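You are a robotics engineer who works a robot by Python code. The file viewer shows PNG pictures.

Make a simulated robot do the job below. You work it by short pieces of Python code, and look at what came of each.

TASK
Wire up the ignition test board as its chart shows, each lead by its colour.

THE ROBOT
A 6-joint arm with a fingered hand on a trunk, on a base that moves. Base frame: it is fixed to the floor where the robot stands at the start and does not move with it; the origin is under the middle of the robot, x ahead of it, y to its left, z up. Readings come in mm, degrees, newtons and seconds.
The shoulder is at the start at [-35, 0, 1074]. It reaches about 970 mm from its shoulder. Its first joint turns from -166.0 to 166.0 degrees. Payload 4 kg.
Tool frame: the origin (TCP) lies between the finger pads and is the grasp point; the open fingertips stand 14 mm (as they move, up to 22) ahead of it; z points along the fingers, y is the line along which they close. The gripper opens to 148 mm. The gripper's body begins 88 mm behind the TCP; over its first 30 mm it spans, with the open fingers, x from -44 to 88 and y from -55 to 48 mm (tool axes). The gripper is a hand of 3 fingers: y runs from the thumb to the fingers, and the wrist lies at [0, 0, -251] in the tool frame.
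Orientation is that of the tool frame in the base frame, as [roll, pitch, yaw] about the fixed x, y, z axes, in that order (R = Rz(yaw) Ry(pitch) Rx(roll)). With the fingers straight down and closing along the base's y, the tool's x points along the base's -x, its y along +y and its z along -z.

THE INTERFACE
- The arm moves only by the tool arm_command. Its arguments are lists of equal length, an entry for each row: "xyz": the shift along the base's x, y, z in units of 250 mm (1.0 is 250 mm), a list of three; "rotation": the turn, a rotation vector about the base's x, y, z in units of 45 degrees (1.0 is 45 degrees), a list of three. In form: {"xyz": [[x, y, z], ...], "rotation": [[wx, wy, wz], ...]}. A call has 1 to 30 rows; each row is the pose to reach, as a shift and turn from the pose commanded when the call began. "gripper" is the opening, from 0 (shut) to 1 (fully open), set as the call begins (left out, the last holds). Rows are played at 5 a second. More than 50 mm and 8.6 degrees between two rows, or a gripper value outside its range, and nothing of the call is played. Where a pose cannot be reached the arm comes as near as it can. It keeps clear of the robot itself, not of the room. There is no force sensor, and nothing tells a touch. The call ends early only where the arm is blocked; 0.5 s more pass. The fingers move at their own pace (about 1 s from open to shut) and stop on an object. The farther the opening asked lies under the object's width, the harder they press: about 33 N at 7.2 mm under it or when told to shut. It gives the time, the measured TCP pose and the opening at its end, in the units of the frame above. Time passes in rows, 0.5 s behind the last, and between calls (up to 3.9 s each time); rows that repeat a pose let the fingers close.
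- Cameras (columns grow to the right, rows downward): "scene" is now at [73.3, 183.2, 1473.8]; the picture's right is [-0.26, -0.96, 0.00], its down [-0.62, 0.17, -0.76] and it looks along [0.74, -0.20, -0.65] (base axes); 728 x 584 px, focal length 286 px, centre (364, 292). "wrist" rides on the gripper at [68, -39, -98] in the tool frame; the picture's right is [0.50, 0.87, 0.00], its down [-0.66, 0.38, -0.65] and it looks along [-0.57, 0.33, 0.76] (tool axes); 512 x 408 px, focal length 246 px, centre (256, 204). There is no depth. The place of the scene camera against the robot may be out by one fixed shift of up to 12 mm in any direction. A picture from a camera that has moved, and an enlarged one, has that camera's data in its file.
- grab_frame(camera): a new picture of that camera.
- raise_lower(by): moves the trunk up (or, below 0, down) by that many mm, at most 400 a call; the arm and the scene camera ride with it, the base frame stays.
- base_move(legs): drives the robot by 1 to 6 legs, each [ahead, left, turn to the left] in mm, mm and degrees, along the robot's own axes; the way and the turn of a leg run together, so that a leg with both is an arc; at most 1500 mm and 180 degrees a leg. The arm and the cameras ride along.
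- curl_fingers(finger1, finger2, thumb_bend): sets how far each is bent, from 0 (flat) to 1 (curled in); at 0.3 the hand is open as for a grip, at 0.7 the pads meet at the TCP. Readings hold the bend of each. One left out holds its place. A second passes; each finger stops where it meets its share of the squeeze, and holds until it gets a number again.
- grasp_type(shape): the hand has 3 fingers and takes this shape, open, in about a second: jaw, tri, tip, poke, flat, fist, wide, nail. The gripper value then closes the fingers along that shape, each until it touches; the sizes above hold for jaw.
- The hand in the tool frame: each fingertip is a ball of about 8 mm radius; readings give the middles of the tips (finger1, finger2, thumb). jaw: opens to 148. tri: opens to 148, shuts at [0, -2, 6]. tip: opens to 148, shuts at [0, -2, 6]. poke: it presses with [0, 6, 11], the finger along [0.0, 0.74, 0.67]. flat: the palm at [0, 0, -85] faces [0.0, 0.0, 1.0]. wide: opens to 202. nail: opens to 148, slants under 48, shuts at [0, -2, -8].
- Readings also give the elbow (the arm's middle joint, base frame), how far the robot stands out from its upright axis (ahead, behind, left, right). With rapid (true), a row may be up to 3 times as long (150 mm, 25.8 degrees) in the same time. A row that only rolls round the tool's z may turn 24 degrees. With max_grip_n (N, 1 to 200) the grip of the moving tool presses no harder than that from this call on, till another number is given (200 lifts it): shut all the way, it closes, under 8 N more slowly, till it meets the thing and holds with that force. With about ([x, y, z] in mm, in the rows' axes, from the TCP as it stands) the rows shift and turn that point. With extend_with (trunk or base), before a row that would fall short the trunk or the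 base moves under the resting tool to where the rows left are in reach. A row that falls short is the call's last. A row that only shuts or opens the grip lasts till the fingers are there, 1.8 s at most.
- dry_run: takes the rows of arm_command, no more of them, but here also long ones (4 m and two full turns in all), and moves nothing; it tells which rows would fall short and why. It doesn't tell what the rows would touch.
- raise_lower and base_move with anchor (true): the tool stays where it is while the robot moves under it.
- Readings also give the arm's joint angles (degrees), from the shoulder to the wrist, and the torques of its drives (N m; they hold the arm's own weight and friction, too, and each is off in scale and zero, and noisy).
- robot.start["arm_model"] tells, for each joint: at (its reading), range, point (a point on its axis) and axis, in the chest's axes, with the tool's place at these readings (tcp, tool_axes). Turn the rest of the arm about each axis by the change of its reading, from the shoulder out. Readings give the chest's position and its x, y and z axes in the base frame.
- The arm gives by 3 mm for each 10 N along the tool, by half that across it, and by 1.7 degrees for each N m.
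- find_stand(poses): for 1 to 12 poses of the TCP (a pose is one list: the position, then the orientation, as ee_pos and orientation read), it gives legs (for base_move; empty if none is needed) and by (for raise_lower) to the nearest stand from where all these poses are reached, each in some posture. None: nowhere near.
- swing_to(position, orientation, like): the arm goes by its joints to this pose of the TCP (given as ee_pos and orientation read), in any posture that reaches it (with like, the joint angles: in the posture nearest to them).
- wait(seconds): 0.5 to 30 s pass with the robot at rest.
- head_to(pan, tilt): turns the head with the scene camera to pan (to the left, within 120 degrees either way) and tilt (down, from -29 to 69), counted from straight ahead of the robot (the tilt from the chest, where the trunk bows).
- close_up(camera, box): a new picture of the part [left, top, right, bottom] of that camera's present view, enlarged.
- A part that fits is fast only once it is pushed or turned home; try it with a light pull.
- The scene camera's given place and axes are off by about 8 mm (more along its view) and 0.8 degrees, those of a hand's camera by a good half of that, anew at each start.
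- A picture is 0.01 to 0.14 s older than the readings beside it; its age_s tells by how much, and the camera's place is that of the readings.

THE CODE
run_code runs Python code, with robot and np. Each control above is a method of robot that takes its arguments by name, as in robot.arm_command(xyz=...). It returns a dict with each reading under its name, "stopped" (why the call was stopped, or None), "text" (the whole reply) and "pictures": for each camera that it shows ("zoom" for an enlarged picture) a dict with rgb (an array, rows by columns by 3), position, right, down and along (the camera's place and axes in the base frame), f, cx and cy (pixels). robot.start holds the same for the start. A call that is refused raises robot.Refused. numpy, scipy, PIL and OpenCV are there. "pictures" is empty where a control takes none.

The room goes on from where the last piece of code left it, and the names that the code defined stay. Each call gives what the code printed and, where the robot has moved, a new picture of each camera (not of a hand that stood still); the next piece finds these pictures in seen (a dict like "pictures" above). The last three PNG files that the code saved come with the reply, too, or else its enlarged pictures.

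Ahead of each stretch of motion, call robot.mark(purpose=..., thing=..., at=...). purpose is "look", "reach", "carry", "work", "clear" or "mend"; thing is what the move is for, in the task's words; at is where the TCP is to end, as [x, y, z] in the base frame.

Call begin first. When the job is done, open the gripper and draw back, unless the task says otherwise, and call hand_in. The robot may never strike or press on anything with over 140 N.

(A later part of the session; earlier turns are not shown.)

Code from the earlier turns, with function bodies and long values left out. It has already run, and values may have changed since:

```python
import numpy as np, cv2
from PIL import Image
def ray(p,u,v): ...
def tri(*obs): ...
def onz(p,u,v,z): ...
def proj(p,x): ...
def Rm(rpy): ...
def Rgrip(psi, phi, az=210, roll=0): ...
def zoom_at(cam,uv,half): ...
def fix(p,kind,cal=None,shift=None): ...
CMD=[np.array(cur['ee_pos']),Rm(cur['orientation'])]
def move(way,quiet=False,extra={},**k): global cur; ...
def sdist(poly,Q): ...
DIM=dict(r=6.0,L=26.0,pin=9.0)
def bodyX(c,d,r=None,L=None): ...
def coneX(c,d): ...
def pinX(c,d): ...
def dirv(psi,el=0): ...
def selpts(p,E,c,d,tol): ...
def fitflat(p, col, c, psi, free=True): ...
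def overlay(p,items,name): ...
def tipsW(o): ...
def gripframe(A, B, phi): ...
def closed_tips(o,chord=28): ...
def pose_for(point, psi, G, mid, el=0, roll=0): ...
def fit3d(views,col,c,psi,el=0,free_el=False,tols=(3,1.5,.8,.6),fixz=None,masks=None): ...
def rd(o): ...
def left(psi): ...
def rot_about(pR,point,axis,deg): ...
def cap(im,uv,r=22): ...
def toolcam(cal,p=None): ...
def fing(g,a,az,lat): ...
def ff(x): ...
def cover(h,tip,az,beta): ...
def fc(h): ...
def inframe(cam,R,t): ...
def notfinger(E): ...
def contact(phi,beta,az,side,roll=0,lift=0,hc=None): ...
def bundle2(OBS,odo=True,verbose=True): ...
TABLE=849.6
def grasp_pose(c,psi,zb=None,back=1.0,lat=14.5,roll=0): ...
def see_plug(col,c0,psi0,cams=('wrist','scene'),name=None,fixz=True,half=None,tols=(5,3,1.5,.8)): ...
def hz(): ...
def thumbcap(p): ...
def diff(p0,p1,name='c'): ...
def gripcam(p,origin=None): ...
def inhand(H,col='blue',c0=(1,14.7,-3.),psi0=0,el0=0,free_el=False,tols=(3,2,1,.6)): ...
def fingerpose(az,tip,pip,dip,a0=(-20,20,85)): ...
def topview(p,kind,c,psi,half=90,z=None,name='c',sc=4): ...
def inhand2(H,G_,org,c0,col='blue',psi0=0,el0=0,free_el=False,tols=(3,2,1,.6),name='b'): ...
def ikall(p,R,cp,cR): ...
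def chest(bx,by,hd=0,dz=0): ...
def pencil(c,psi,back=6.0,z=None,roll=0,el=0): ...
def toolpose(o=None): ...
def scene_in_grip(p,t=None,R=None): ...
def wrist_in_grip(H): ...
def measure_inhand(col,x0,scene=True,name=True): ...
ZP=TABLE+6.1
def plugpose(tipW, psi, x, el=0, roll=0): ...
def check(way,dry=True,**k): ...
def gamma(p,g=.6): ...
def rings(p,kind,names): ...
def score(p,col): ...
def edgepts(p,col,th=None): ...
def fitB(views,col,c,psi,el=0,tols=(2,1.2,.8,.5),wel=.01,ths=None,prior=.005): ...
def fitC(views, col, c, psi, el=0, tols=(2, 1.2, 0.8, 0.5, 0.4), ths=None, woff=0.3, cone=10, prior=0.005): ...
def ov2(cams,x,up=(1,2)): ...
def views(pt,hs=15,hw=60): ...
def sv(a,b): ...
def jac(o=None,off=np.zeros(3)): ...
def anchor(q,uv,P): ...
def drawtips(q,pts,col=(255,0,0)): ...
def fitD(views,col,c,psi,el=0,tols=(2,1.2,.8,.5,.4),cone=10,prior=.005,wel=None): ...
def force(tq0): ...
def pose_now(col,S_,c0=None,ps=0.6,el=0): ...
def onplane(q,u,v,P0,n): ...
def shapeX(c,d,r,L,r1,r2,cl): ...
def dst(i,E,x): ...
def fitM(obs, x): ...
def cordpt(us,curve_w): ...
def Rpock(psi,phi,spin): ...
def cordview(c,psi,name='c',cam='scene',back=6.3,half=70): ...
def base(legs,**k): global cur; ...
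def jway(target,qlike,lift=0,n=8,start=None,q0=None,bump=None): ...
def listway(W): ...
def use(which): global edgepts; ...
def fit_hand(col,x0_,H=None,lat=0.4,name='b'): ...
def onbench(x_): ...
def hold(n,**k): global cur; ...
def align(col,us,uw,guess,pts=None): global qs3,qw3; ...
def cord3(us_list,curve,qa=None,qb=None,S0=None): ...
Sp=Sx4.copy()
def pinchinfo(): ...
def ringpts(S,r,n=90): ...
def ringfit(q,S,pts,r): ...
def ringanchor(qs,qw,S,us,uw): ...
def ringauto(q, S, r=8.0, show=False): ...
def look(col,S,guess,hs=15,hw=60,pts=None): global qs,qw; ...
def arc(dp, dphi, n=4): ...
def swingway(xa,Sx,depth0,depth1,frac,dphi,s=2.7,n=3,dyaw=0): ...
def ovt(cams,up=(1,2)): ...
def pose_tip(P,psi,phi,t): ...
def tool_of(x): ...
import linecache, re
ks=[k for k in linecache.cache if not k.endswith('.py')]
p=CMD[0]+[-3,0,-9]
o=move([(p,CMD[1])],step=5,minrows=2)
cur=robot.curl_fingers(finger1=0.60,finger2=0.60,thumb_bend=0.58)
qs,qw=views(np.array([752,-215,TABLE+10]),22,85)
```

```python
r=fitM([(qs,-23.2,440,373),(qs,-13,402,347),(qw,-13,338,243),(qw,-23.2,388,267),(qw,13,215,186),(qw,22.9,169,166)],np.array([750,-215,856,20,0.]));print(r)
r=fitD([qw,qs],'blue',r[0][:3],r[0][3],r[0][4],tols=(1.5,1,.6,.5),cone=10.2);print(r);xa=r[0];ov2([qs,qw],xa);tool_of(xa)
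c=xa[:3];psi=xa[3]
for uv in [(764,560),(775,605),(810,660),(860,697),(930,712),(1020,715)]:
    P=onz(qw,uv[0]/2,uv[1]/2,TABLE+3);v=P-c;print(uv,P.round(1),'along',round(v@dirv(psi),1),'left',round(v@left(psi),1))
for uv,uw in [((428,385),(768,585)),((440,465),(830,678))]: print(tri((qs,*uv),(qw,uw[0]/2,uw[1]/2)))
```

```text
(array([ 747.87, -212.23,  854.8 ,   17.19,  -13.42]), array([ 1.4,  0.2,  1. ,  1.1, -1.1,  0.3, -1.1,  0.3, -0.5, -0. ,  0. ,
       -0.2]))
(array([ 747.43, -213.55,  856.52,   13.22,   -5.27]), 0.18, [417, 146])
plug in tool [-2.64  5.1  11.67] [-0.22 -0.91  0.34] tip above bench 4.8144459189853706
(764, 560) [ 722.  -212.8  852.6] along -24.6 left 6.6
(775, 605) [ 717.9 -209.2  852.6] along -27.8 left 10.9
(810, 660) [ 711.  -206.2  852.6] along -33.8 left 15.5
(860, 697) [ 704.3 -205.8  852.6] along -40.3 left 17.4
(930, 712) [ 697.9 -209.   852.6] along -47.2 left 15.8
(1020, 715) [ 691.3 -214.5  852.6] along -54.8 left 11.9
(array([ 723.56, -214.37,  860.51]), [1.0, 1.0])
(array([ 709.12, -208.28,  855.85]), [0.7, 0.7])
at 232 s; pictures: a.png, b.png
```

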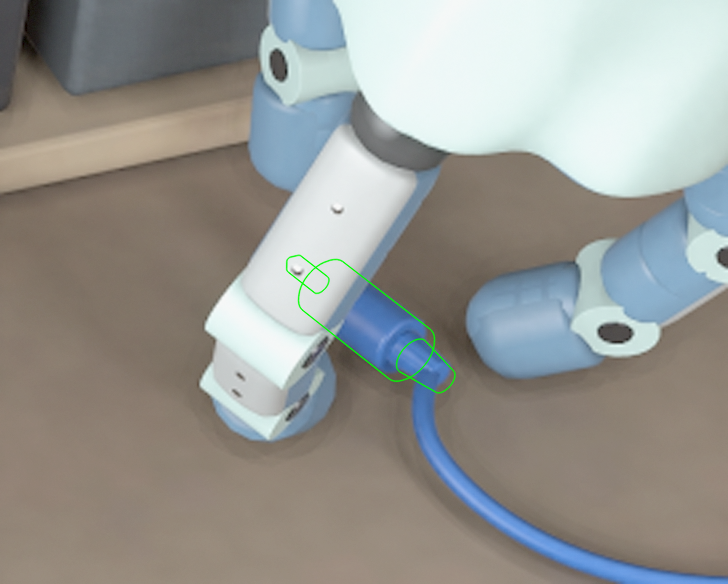

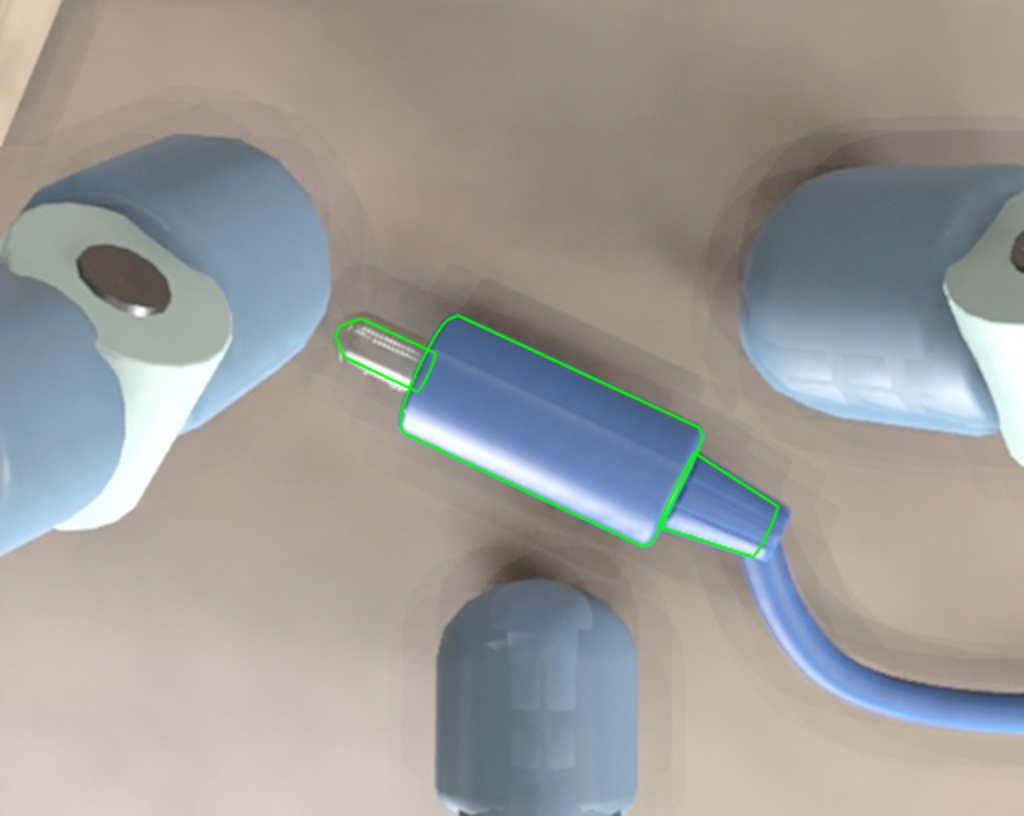

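```python
fw=fix(robot.grab_frame(camera='wrist')['pictures']['wrist'],'wrist')
t,Rt=toolpose()
def toolray(u,v):
    o,d=ray(fw,u,v);return Rt.T@(o-t),Rt.T@d
for nm,(u,v),xx in [('DIP',(229,173),8.3),('PIP',(160,191),9.5),('DIPnow',(202,160),8.3),('PIPnow',(127,183),9.5)]:
    o,d=toolray(u,v);P=o+d*(xx-o[0])/d[0];print(nm,P.round(1))
# outline points of the PIP knuckle
for (u,v) in [(128,195),(135,180),(152,173),(175,182),(189,197),(218,160),(244,178)]:
    o,d=toolray(u,v);P=o+d*(9-o[0])/d[0];print((u,v),P.round(1))
fs_=fix(robot.grab_frame(camera='scene')['pictures']['scene'],'scene')
z=fix(zoom_at('scene',proj(fs_,np.array([830,-230,940])),55),'scene');Image.fromarray(gamma(z)).save('a.png')
for P in [(818,-215,915),(818,-215,925),(818,-215,935)]: print(P,proj(z,np.array(P,float)))
```

```text
DIP [  8.3 -26.  -11.9]
PIP [  9.5 -47.5 -40.2]
DIPnow [  8.3 -38.3 -11.9]
PIPnow [  9.5 -56.5 -42.4]
(128, 195) [  9.  -54.6 -46.2]
(135, 180) [  9.  -55.2 -39.3]
(152, 173) [  9.  -52.1 -33.1]
(175, 182) [  9.  -44.5 -32.7]
(189, 197) [  9.  -38.6 -36.9]
(218, 160) [  9.  -32.   -7.4]
(244, 178) [  9.  -19.1 -11.4]
(818, -215, 915) [338.26 354.67]
(818, -215, 925) [341.61 337.78]
(818, -215, 935) [345.01 320.64]
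at 232 s; pictures: a.png
```

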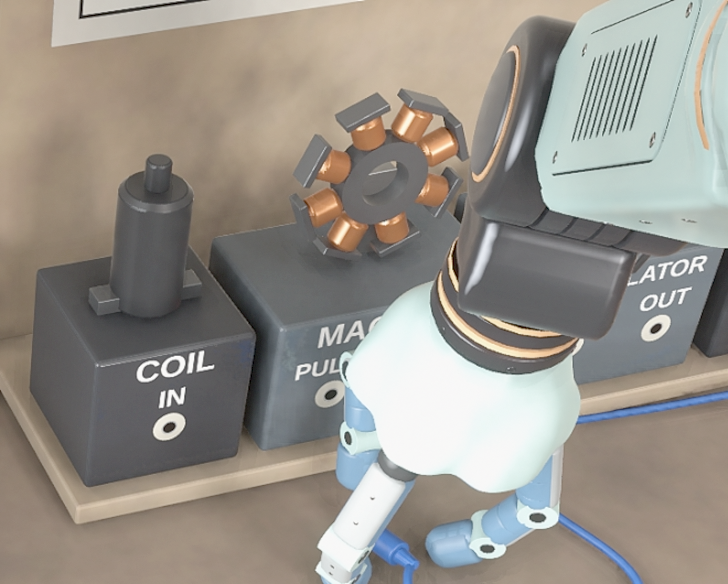

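```python
u1=np.array([np.cos(np.radians(30)),np.sin(np.radians(30)),0]);n1=np.array([u1[1],-u1[0],0])
for nm,(u,v),xx in [('DIP r10',(322,170),8.3),('PIP r10',(384,200),9.5),('DIP r14',(331,161),8.3),('PIP r14',(397,193),9.5),('DIPnow',(358,156),8.3),('PIPnow',(430,190),9.5)]:
    o,d=toolray(u,v);P=o+d*(xx-o@n1)/(d@n1);print(nm,P.round(1),'r',round(P@u1,1),'z',round(P[2],1))
```

```text
DIP r10 [ 29.5   7.5 -11.3] r 29.3 z -11.3
PIP r10 [ 42.6  13.6 -41. ] r 43.7 z -41.0
DIP r14 [33.6  9.8 -7.9] r 34.0 z -7.9
PIP r14 [ 46.3  15.7 -40.1] r 47.9 z -40.1
DIPnow [ 42.4  14.9 -12.3] r 44.2 z -12.3
PIPnow [ 52.9  19.6 -43.5] r 55.6 z -43.5
at 232 s; pictures: none, as the robot has not moved
```

```python
def Rrev(psi,phi): return Rgrip(psi,phi,90)
PR=np.array([0,7.7,6.])
def revpose(c,psi,phi,sp,h):
    R=Rrev(psi,phi);P=np.r_[c[:2],TABLE+h]+sp*dirv(psi);return P-R@PR,R
pg,Rg=revpose(c,14,0,-9.5,8.5);print(pg,Rg.round(2))
print(ikall(pg,Rg))
Ri=Rrev(0.6,12);pi_=Sp+[-21,0,3]-Ri@PR;print(ikall(pi_,Ri))
up=(CMD[0]+[0,0,22],CMD[1])
W=[up]+jway((pg+[0,0,24],Rg),[21,42,70,0,65,-10],start=up,n=6)
check(W,step=15,astep=8)
for p,R in W: print(p.round(0))
```

```text
[ 730.75 -217.71  864.1 ] [[-0.24  0.97  0.  ]
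 [ 0.97  0.24 -0.  ]
 [-0.    0.   -1.  ]]
Traceback (most recent call last):
  File "code209", line 6, in <module>
    print(ikall(pg,Rg))
          ~~~~~^^^^^^^
TypeError: ikall() missing 2 required positional arguments: 'cp' and 'cR'
at 232 s; pictures: none, as the robot has not moved
```

```python
def ika(p,R): return ikall(p,R,np.array(cur['chest position']),np.array(cur['chest axes']).T)
print(ika(pg,Rg))
Ri=Rrev(0.6,12);pi_=Sp+[-21,0,3]-Ri@PR;print(ika(pi_,Ri))
up=(CMD[0]+[0,0,22],CMD[1])
W=[up]+jway((pg+[0,0,24],Rg),[21,42,70,0,65,-10],start=up,n=6)
check(W,step=15,astep=8)
for p,R in W: print(p.round(0))
```

```text
[array([ 20.31,  50.82,   0.  ,  55.56,   3.7 ,  64.58, -35.37])]
[array([ 20.14,  49.84,   0.  ,  52.67,   8.77,  57.37, -23.91])]
q0 [ 22.  42.  71.  13.  45. 151.] q1 [ 20.  49.  55.   4.  67. -35.] 0.0
27 rows; first 22 : every row is in reach
q min [ 20.  42.  55.   4.  44. -35.   0.] max [ 22.  49.  72.  13.  67. 150.   0.] end [ 20.  49.  55.   4.  67. -35.   0.] maxstep 7.831090032952487
[ 749. -215.  890.]
[ 748. -214.  889.]
[ 745. -214.  888.]
[ 742. -214.  887.]
[ 739. -215.  887.]
[ 735. -216.  887.]
[ 731. -218.  888.]
at 232 s; pictures: scene, wrist
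```

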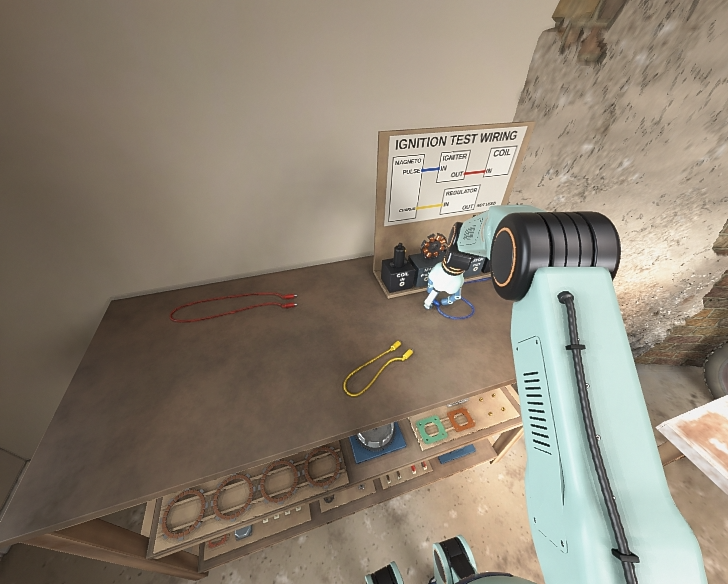

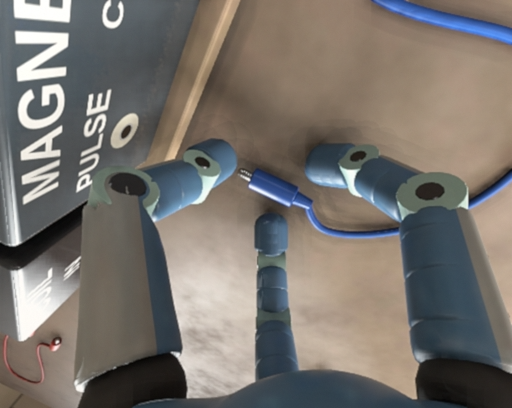

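```python
up=(CMD[0]+[-3,0,20],CMD[1])
W=[up]+jway((pg+[0,0,17],Rg),[21,42,70,0,65,-10],start=up,n=6,bump=[-16,0,4])
print([ (p+R@[68,-39,-98]).round(0).tolist() for p,R in W])
robot.mark(purpose='reach',thing='second blue plug',at=list(map(float,pg)))
o=move(W,step=15,astep=8.2,extra={'gripper':0.15,'max_grip_n':14})
qs,qw=views(np.r_[c[:2],TABLE+12]-6*dirv(14),22,70);sv(qs,qw)
```

```text
q0 [ 22.  41.  72.  13.  44. 150.] q1 [ 20.  50.  55.   4.  66. -35.] 0.0
[[759.0, -283.0, 993.0], [784.0, -251.0, 999.0], [789.0, -208.0, 998.0], [773.0, -168.0, 993.0], [742.0, -143.0, 986.0], [706.0, -140.0, 981.0], [676.0, -161.0, 979.0]]
t 237.5 pos [729.8, -219.4, 881.6] err [-0.95 -1.69  0.5 ] aerr [ 0.07 -0.29 -0.1 ] 
 q [20.6, 49.5, 0.0, 55.3, 3.9, 66.0, -35.7] tips [[16.6, 9.8, 6.5], [-16.0, 8.8, 6.2], [-0.4, -18.6, 6.0]] [0.64, 0.64, 0.64] base [134.9, 10.1, 0.4] chest [68.6, 7.0, 1079.3]
at 237 s; pictures: scene, wrist, a.png, b.png
```

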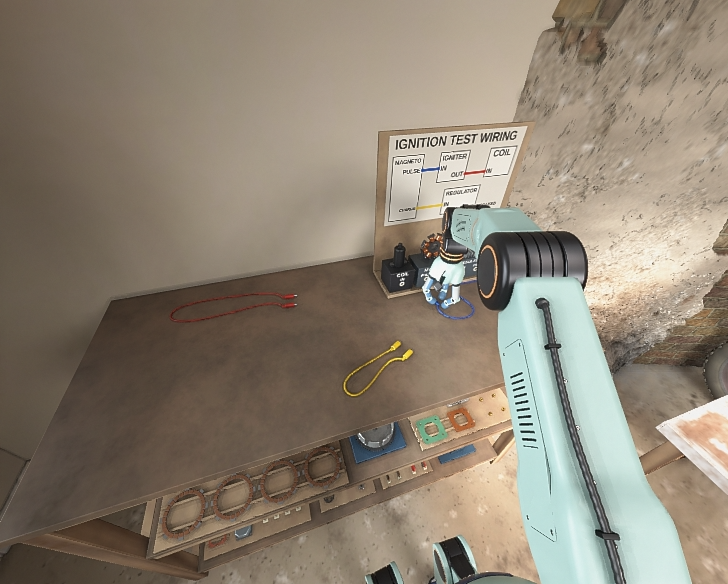

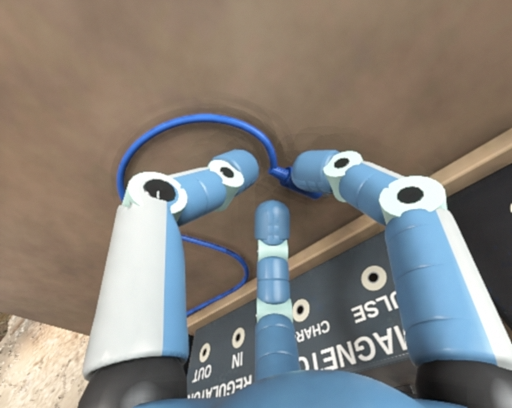

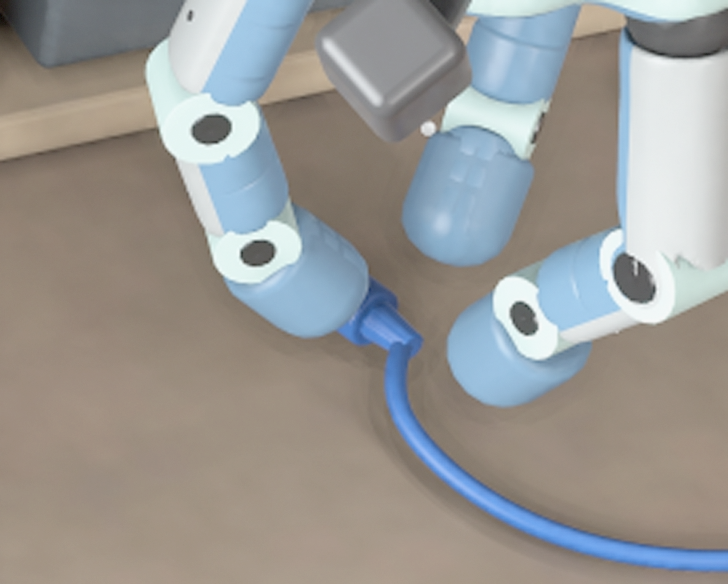

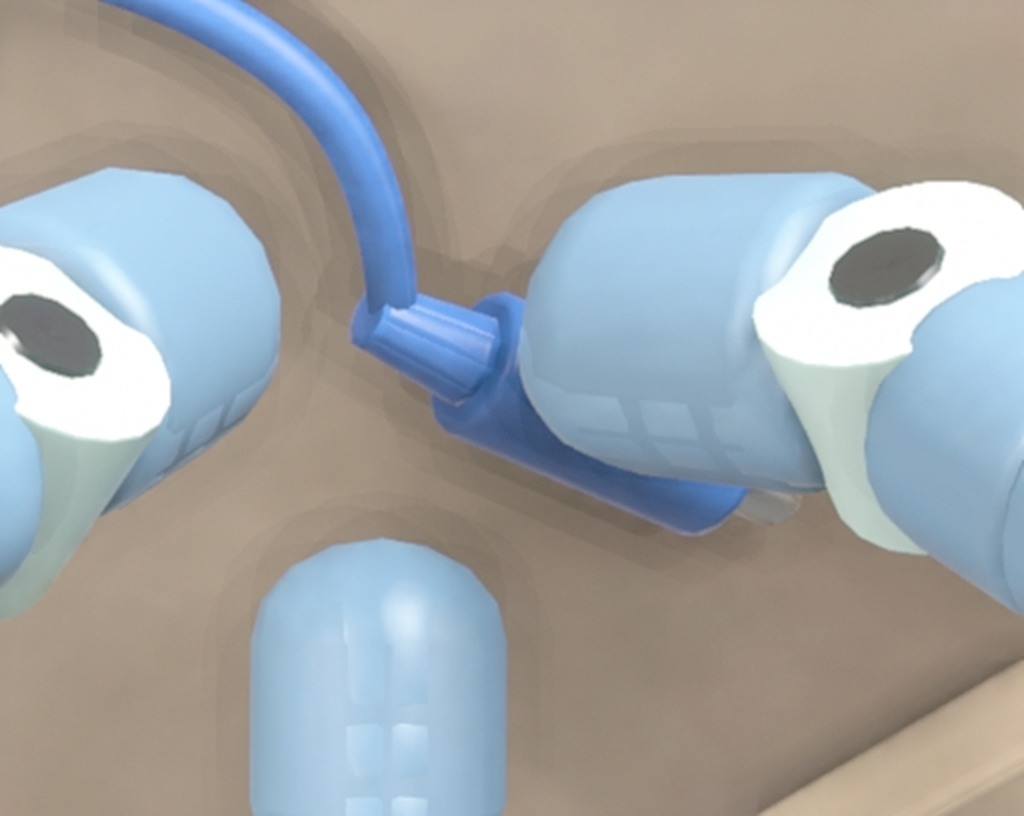

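```python
r=fitM([(qs,-23.2,413,344),(qs,-13,368,310),(qw,-13,240,181),(qw,-23.6,184,160),(qw,22,394,254)],xa);print(r)
r=fitD([qw,qs],'blue',r[0][:3],r[0][3],r[0][4],tols=(1.5,1,.6,.5),cone=10.8);print(r);xb=r[0];tool_of(xb)
for s_,u,v in [(-23.8,368,320),(-13,480,362),(22,788,508)]:
    P=onz(qw,u/2,v/2,ZP+(-s_*0.09));print(P.round(1),(Rm(cur['orientation']).T@(P-np.array(cur['ee_pos']))).round(1))
ov2([qs,qw],xb)
```

```text
(array([ 750.34, -212.12,  857.96,   13.55,   -6.24]), array([-0.7, -0.5,  0.8,  0.7, -0.2,  0.3,  0.1, -0.2,  0.3, -0. ]))
(array([ 750.55, -212.2 ,  856.66,   14.4 ,   -5.54]), 0.16, [299, 137])
plug in tool [ 2.01 21.74 25.05] [0.01 0.99 0.1 ] tip above bench 4.849171113472153
[ 729.  -219.   857.8] [ 0.6 -0.8 23.8]
[ 739.1 -215.7  856.9] [ 1.4  9.8 24.8]
[ 773.  -207.8  853.7] [ 0.9 44.5 28.1]
at 237 s; pictures: a.png, b.png
```

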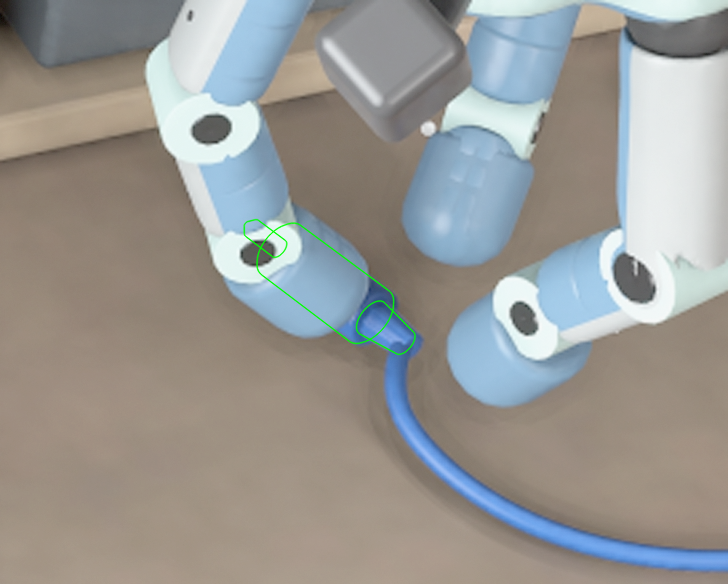

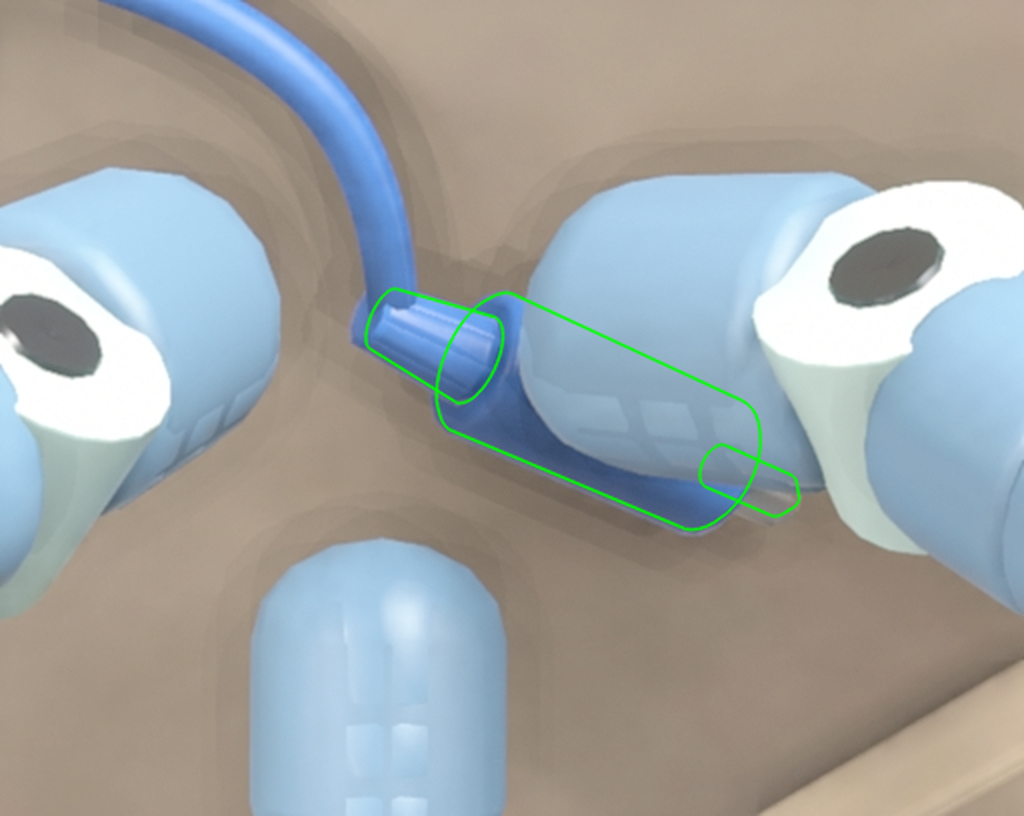

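```python
p1=CMD[0]+CMD[1]@np.array([1.3,6.0,0]);tq0=np.array(cur['joint torques'])
p2=p1+[0,0,-17.3]
robot.mark(purpose='reach',thing='second blue plug',at=list(map(float,p2)))
o=move([(p1+[0,0,-5],CMD[1]),(p2,CMD[1])],step=6)
print(force(tq0),tipsW(cur)[:,2]-TABLE)
qs,qw=views(np.r_[c[:2],TABLE+8]-3*dirv(14),18,60);sv(qs,qw)
```

```text
t 238.7 pos [736.0, -216.5, 865.8] err [-0.25 -1.51  2.  ] aerr [ 0.05 -0.19 -0.1 ] 
 q [20.1, 51.6, 0.0, 53.8, 3.7, 65.5, -35.0] tips [[16.6, 9.8, 6.5], [-16.0, 8.8, 6.2], [-0.4, -18.6, 6.0]] [0.64, 0.64, 0.64] base [134.9, 10.1, 0.4] chest [68.6, 7.1, 1079.3]
[ 0.3  0.1 -2.1] [ 9.73 10.03 10.14]
at 239 s; pictures: scene, wrist, a.png, b.png
```

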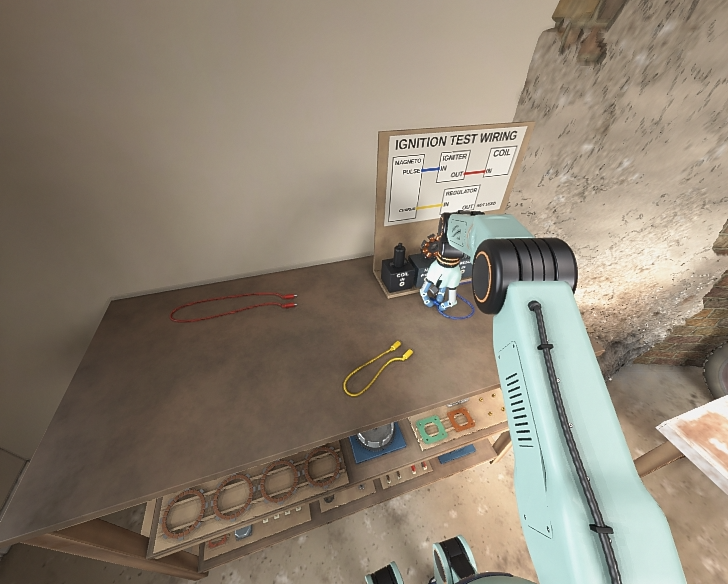

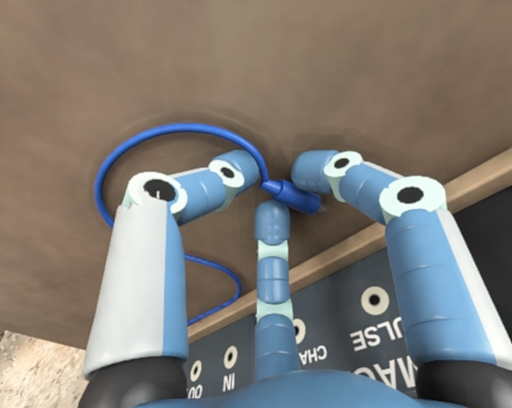

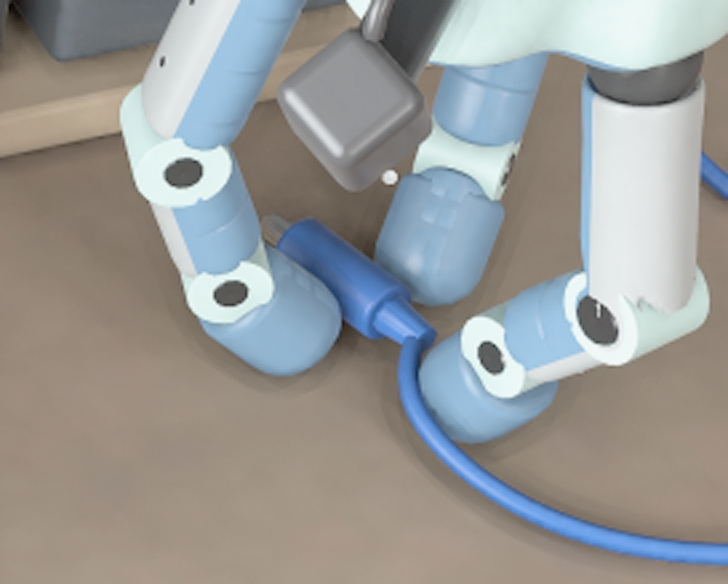

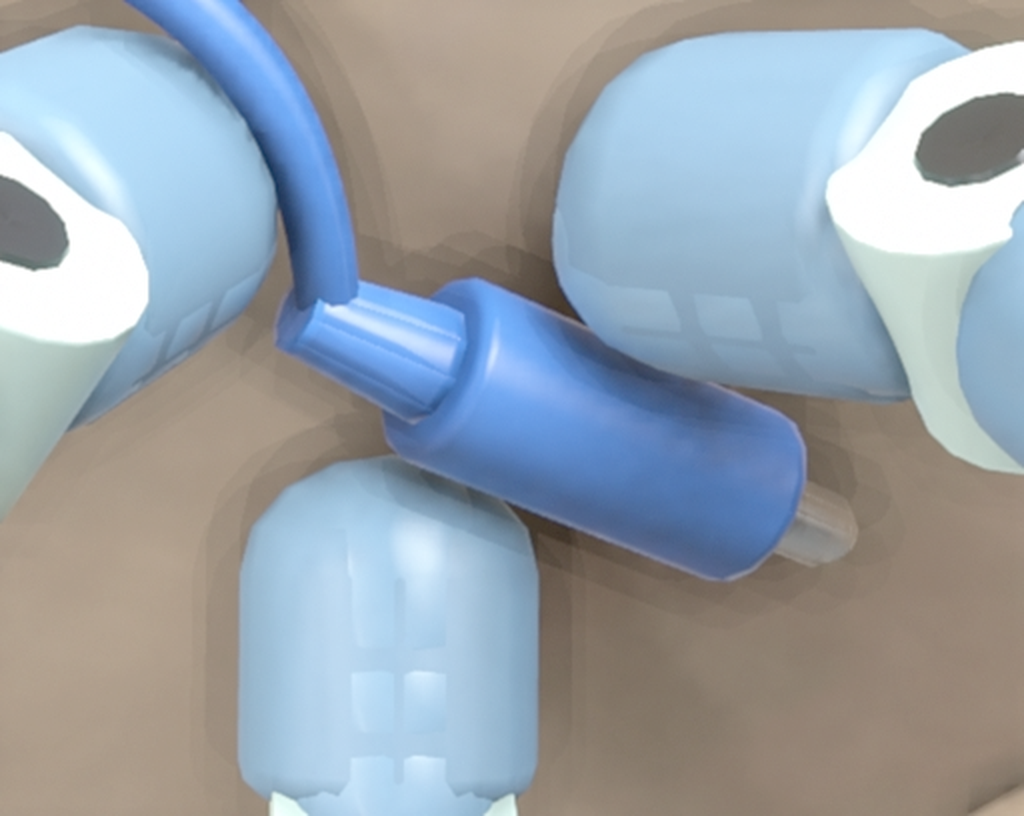

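```python
r=fitD([qw,qs],'blue',xb[:3],xb[3],xb[4],tols=(2,1.5,1,.6,.5),cone=11.5);print(r);xb=r[0];tool_of(xb)
p=CMD[0]+[0,0,0.0]
cur=robot.curl_fingers(finger1=0.678,finger2=0.678);rd(cur);print(cur['ee_pos'],force(tq0))
qs,qw=views(np.r_[c[:2],TABLE+8]-3*dirv(14),18,60)
r=fitD([qw,qs],'blue',xb[:3],xb[3],xb[4],tols=(3,2,1.5,1,.6,.5),cone=11.5);print(r);xb=r[0];tool_of(xb);ov2([qs,qw],xb)
```

```text
(array([ 750.85, -212.14,  856.52,   13.17,   -6.92]), 0.17, [491, 202])
plug in tool [ 0.66 15.43  9.34] [-0.01  0.99  0.12] tip above bench 4.157773881405205
240.1 [0.67, 0.67, 0.64] [[13.2, 7.1, 5.3], [-12.3, 7.3, 5.9], [-0.4, -18.6, 6.0]]
[736.7, -216.3, 865.6] [-0.5  0.2 -3.6]
(array([ 750.27, -212.18,  856.12,   13.56,   -6.09]), 0.15, [405, 179])
plug in tool [ 0.75 14.1   9.58] [-0.01  0.99  0.11] tip above bench 4.087695145671432
at 240 s; pictures: scene, wrist, a.png, b.png
```

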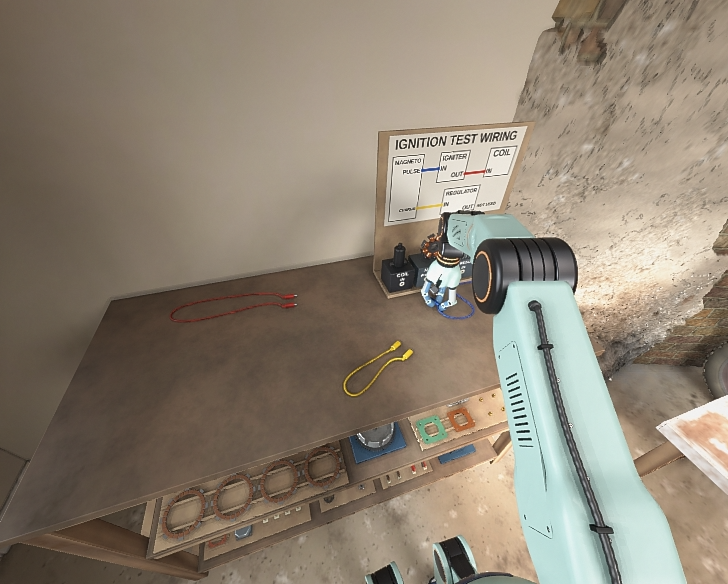

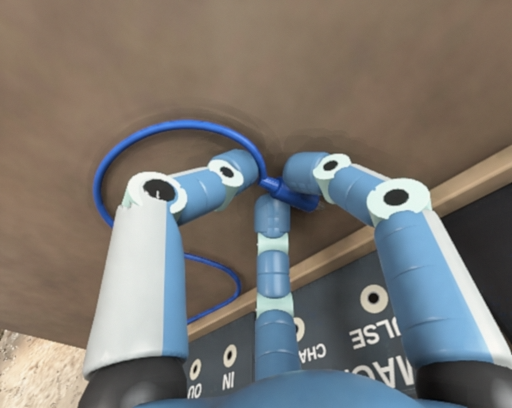

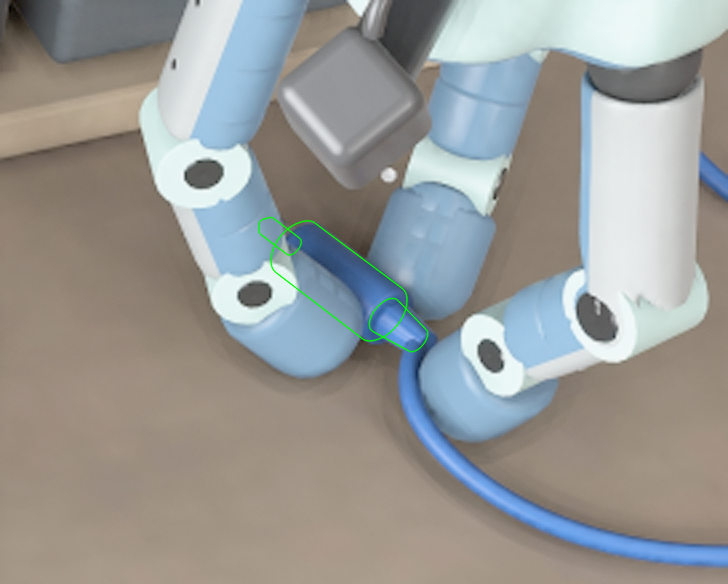

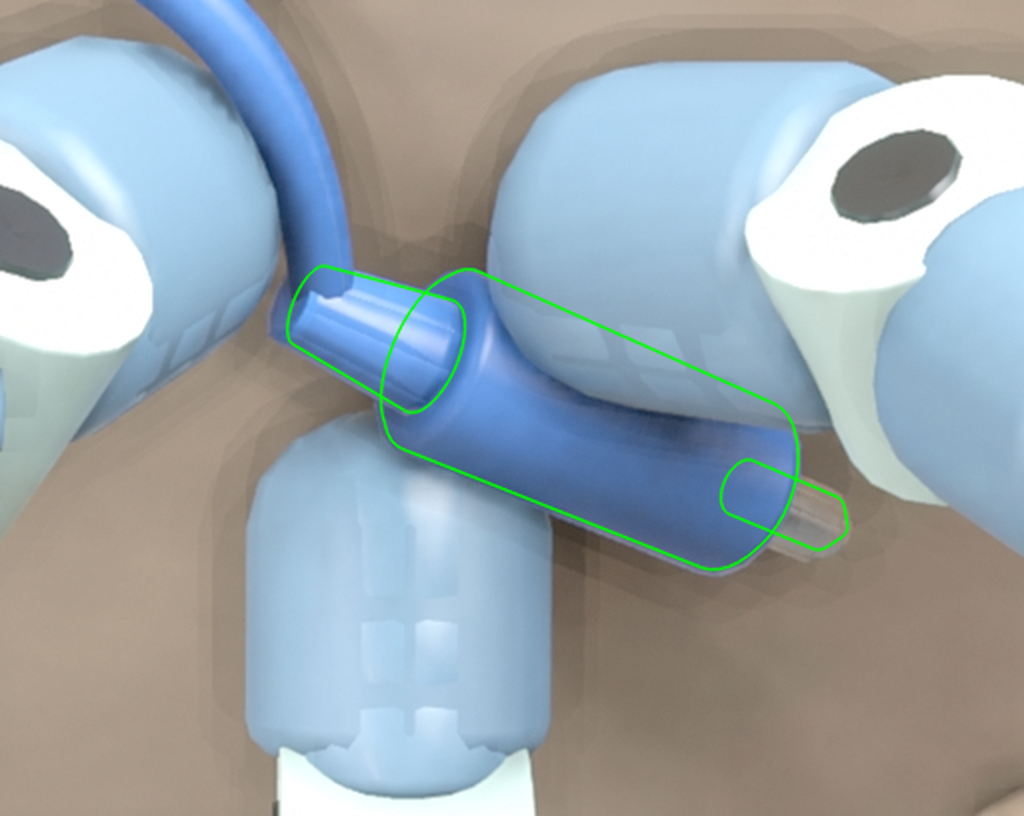

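```python
cT,dT=tool_of(xb)
def revins(S,depth,phi,cT,dT,psi=0.6,dz=0,dy=0):
    R=Rrev(psi,phi);tip=cT+22.2*dT
    return S+depth*dirv(psi)+[0,dy,dz]-R@tip,R
S0=np.array([819.3,-215.6,889.9])
p,R=revins(S0,-7,6.5,cT,dT);p=p-[-0.5,-1.3,0]
w=[(CMD[0]+[1,0,12],CMD[1]),(p+[-18,0,-4],R),(p,R)]
robot.mark(purpose='carry',thing='second blue plug to MAGNETO PULSE',at=list(map(float,p)))
o=move(w,step=9,astep=5)
qs,qw=views(S0-[15,0,0],18,60);sv(qs,qw)
```

```text
plug in tool [ 0.75 14.1   9.58] [-0.01  0.99  0.11] tip above bench 4.087695145671432
t 242.1 pos [774.9, -215.7, 896.4] err [-0.62 -0.31 -1.42] aerr [ 0.  -0.2 -0.1] 
 q [19.9, 51.8, 0.0, 48.1, 6.1, 64.7, -22.0] tips [[10.8, 3.8, 6.0], [-11.3, 11.1, 6.1], [-0.4, -18.6, 6.0]] [0.68, 0.67, 0.64] base [134.8, 10.1, 0.4] chest [68.8, 7.1, 1079.3]
at 242 s; pictures: scene, wrist, a.png, b.png
```

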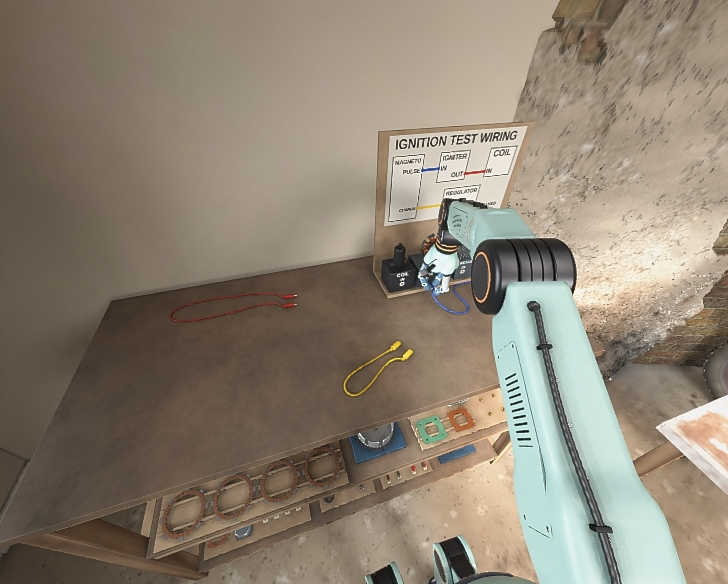

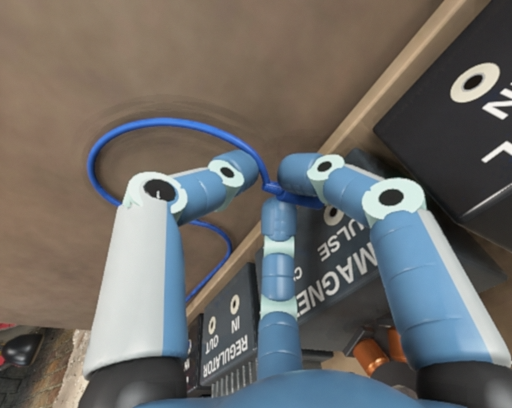

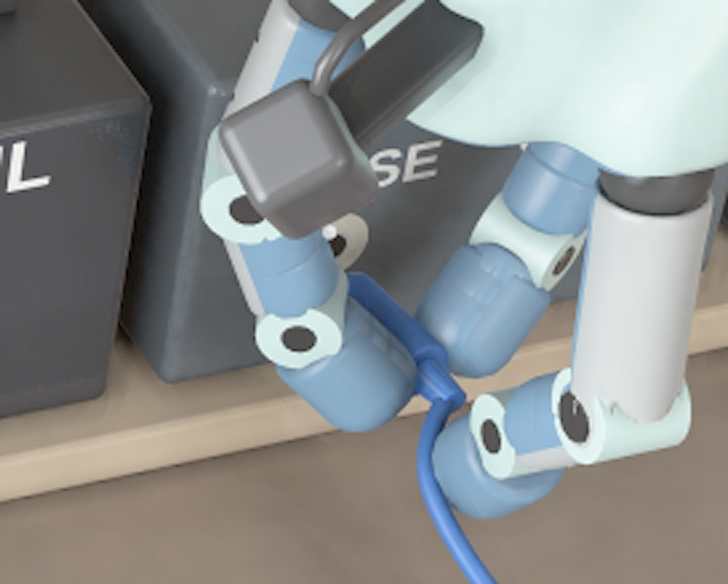

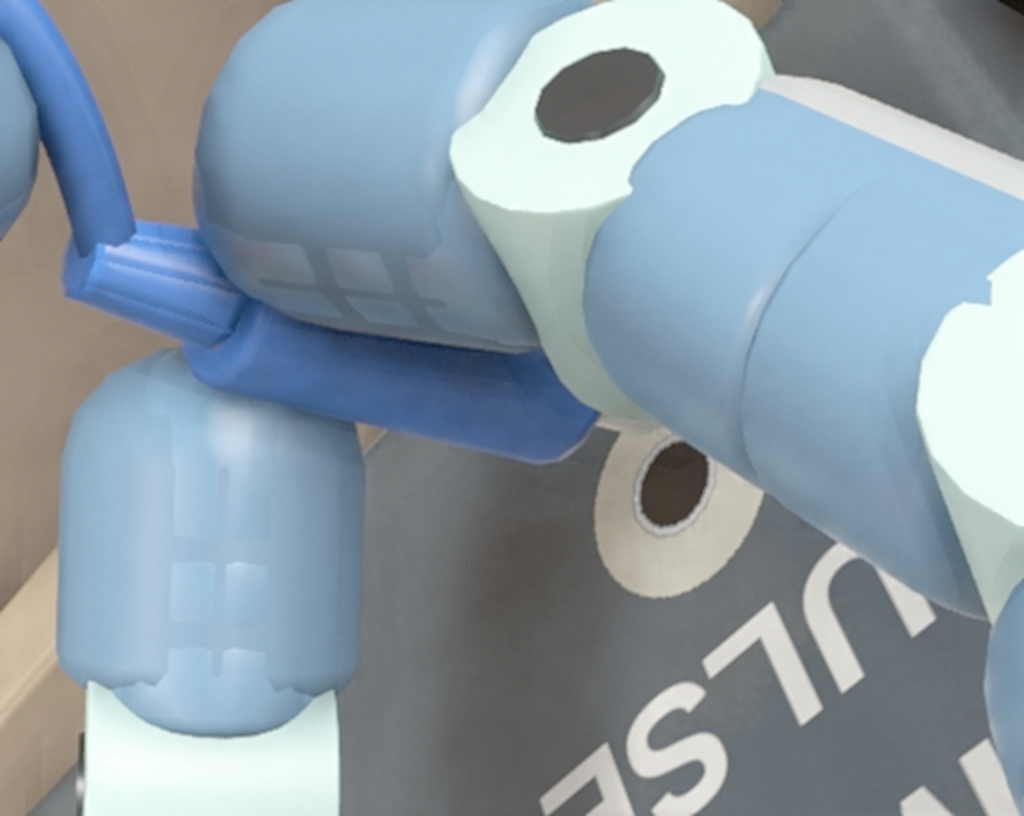

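```python
a=ringauto(qs,S0);b=ringauto(qw,S0);print(a,b,proj(qs,S0),proj(qw,S0))
uw=(674/2,486/2)
Sw=ray(qw,*uw);Sw=Sw[0]+Sw[1]*(819.3-Sw[0][0])/Sw[1][0];print('socket from wrist on face plane',Sw)
print('tri',tri((qs,334,243),(qw,*uw)))
r=fitM([(qs,-24,452,400),(qs,-13,420,362),(qw,-13,243/2,315/2),(qw,-24,88/2,270/2),(qw,13,555/2,392/2)],np.array([790,-215,890,5,-5.]));print(r)
r=fitD([qw,qs],'blue',r[0][:3],r[0][3],r[0][4],tols=(1.5,1,.6,.5),cone=11.5);print(r);xb=r[0];tool_of(xb);ov2([qs,qw],xb)
print('tip',xb[:3]+22.2*dirv(xb[3],xb[4]))
```

```text
(array([331.44, 245.82]), (32, np.float64(0.45))) (array([337.35, 245.47]), (43, np.float64(0.84))) [329.89 246.2 ] [333.67 236.72]
socket from wrist on face plane [ 819.3  -215.52  891.24]
tri (array([ 812.27, -211.55,  897.45]), [0.3, 0.3])
(array([ 794.99, -215.56,  888.74,    6.15,   -2.04]), array([ 0.4, -0.7,  0.4,  0.4, -0.1, -0.6,  0.4, -0.3,  0.2,  0.2]))
(array([ 794.75, -215.82,  886.94,    5.16,   -5.24]), 0.23, [318, 181])
plug in tool [-0.29 18.61 11.71] [0.08 0.98 0.21] tip above bench 35.250948813774016
tip [ 816.77 -213.83  884.91]
at 242 s; pictures: a.png, b.png
```

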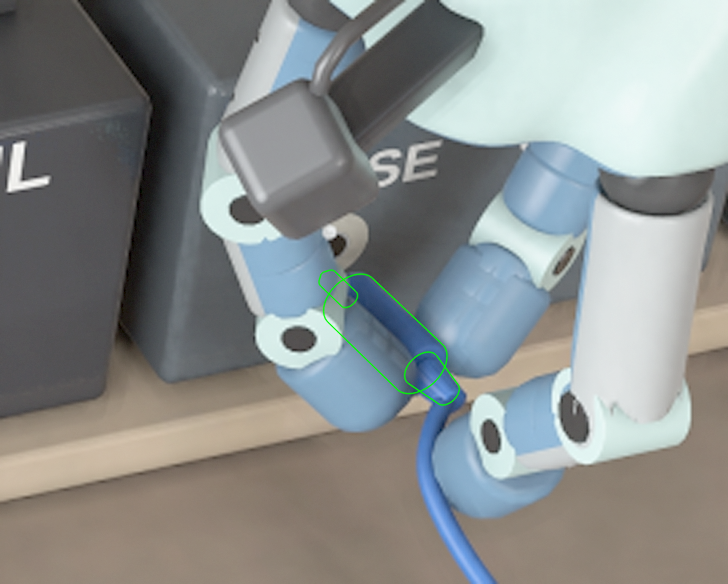

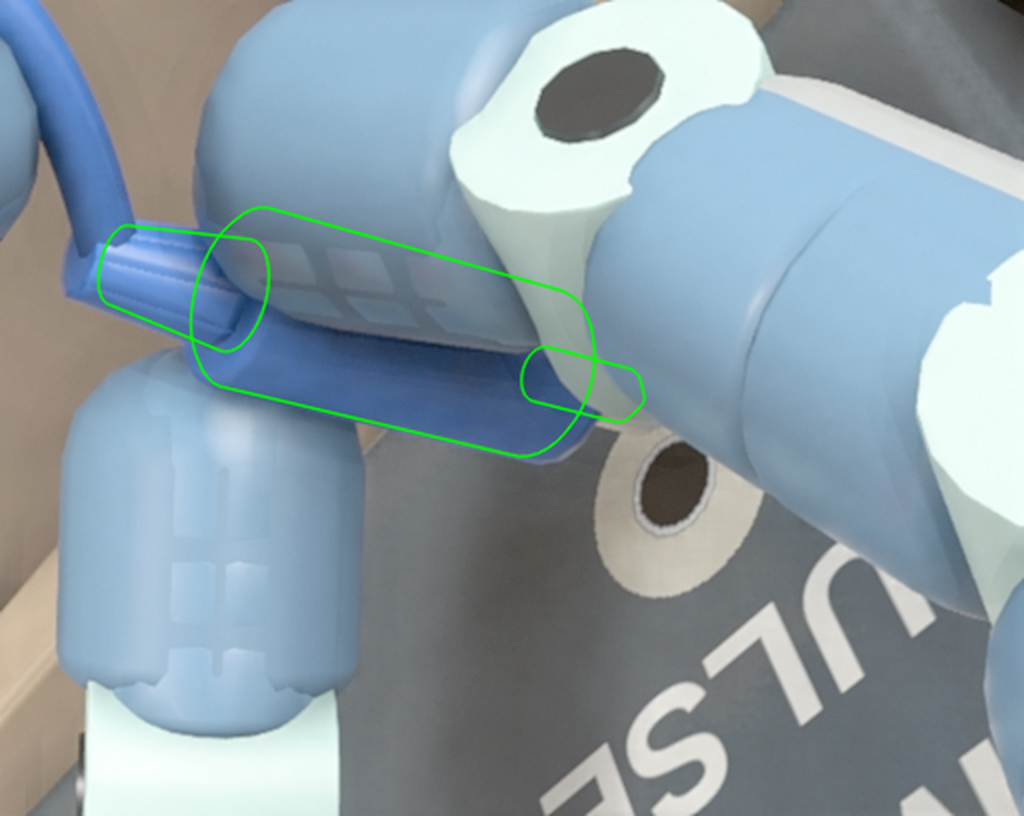

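```python
print(DIM)
fw=fix(robot.grab_frame(camera='wrist')['pictures']['wrist'],'wrist')
qz=fix(zoom_at('wrist',np.array([300,198.]),43),'wrist')
Image.fromarray(gamma(qz)).resize((1536,1224),Image.LANCZOS).save('b.png')
```

```text
{'r': 6.1, 'L': 26.0, 'pin': 9.2}
at 242 s; pictures: b.png
```

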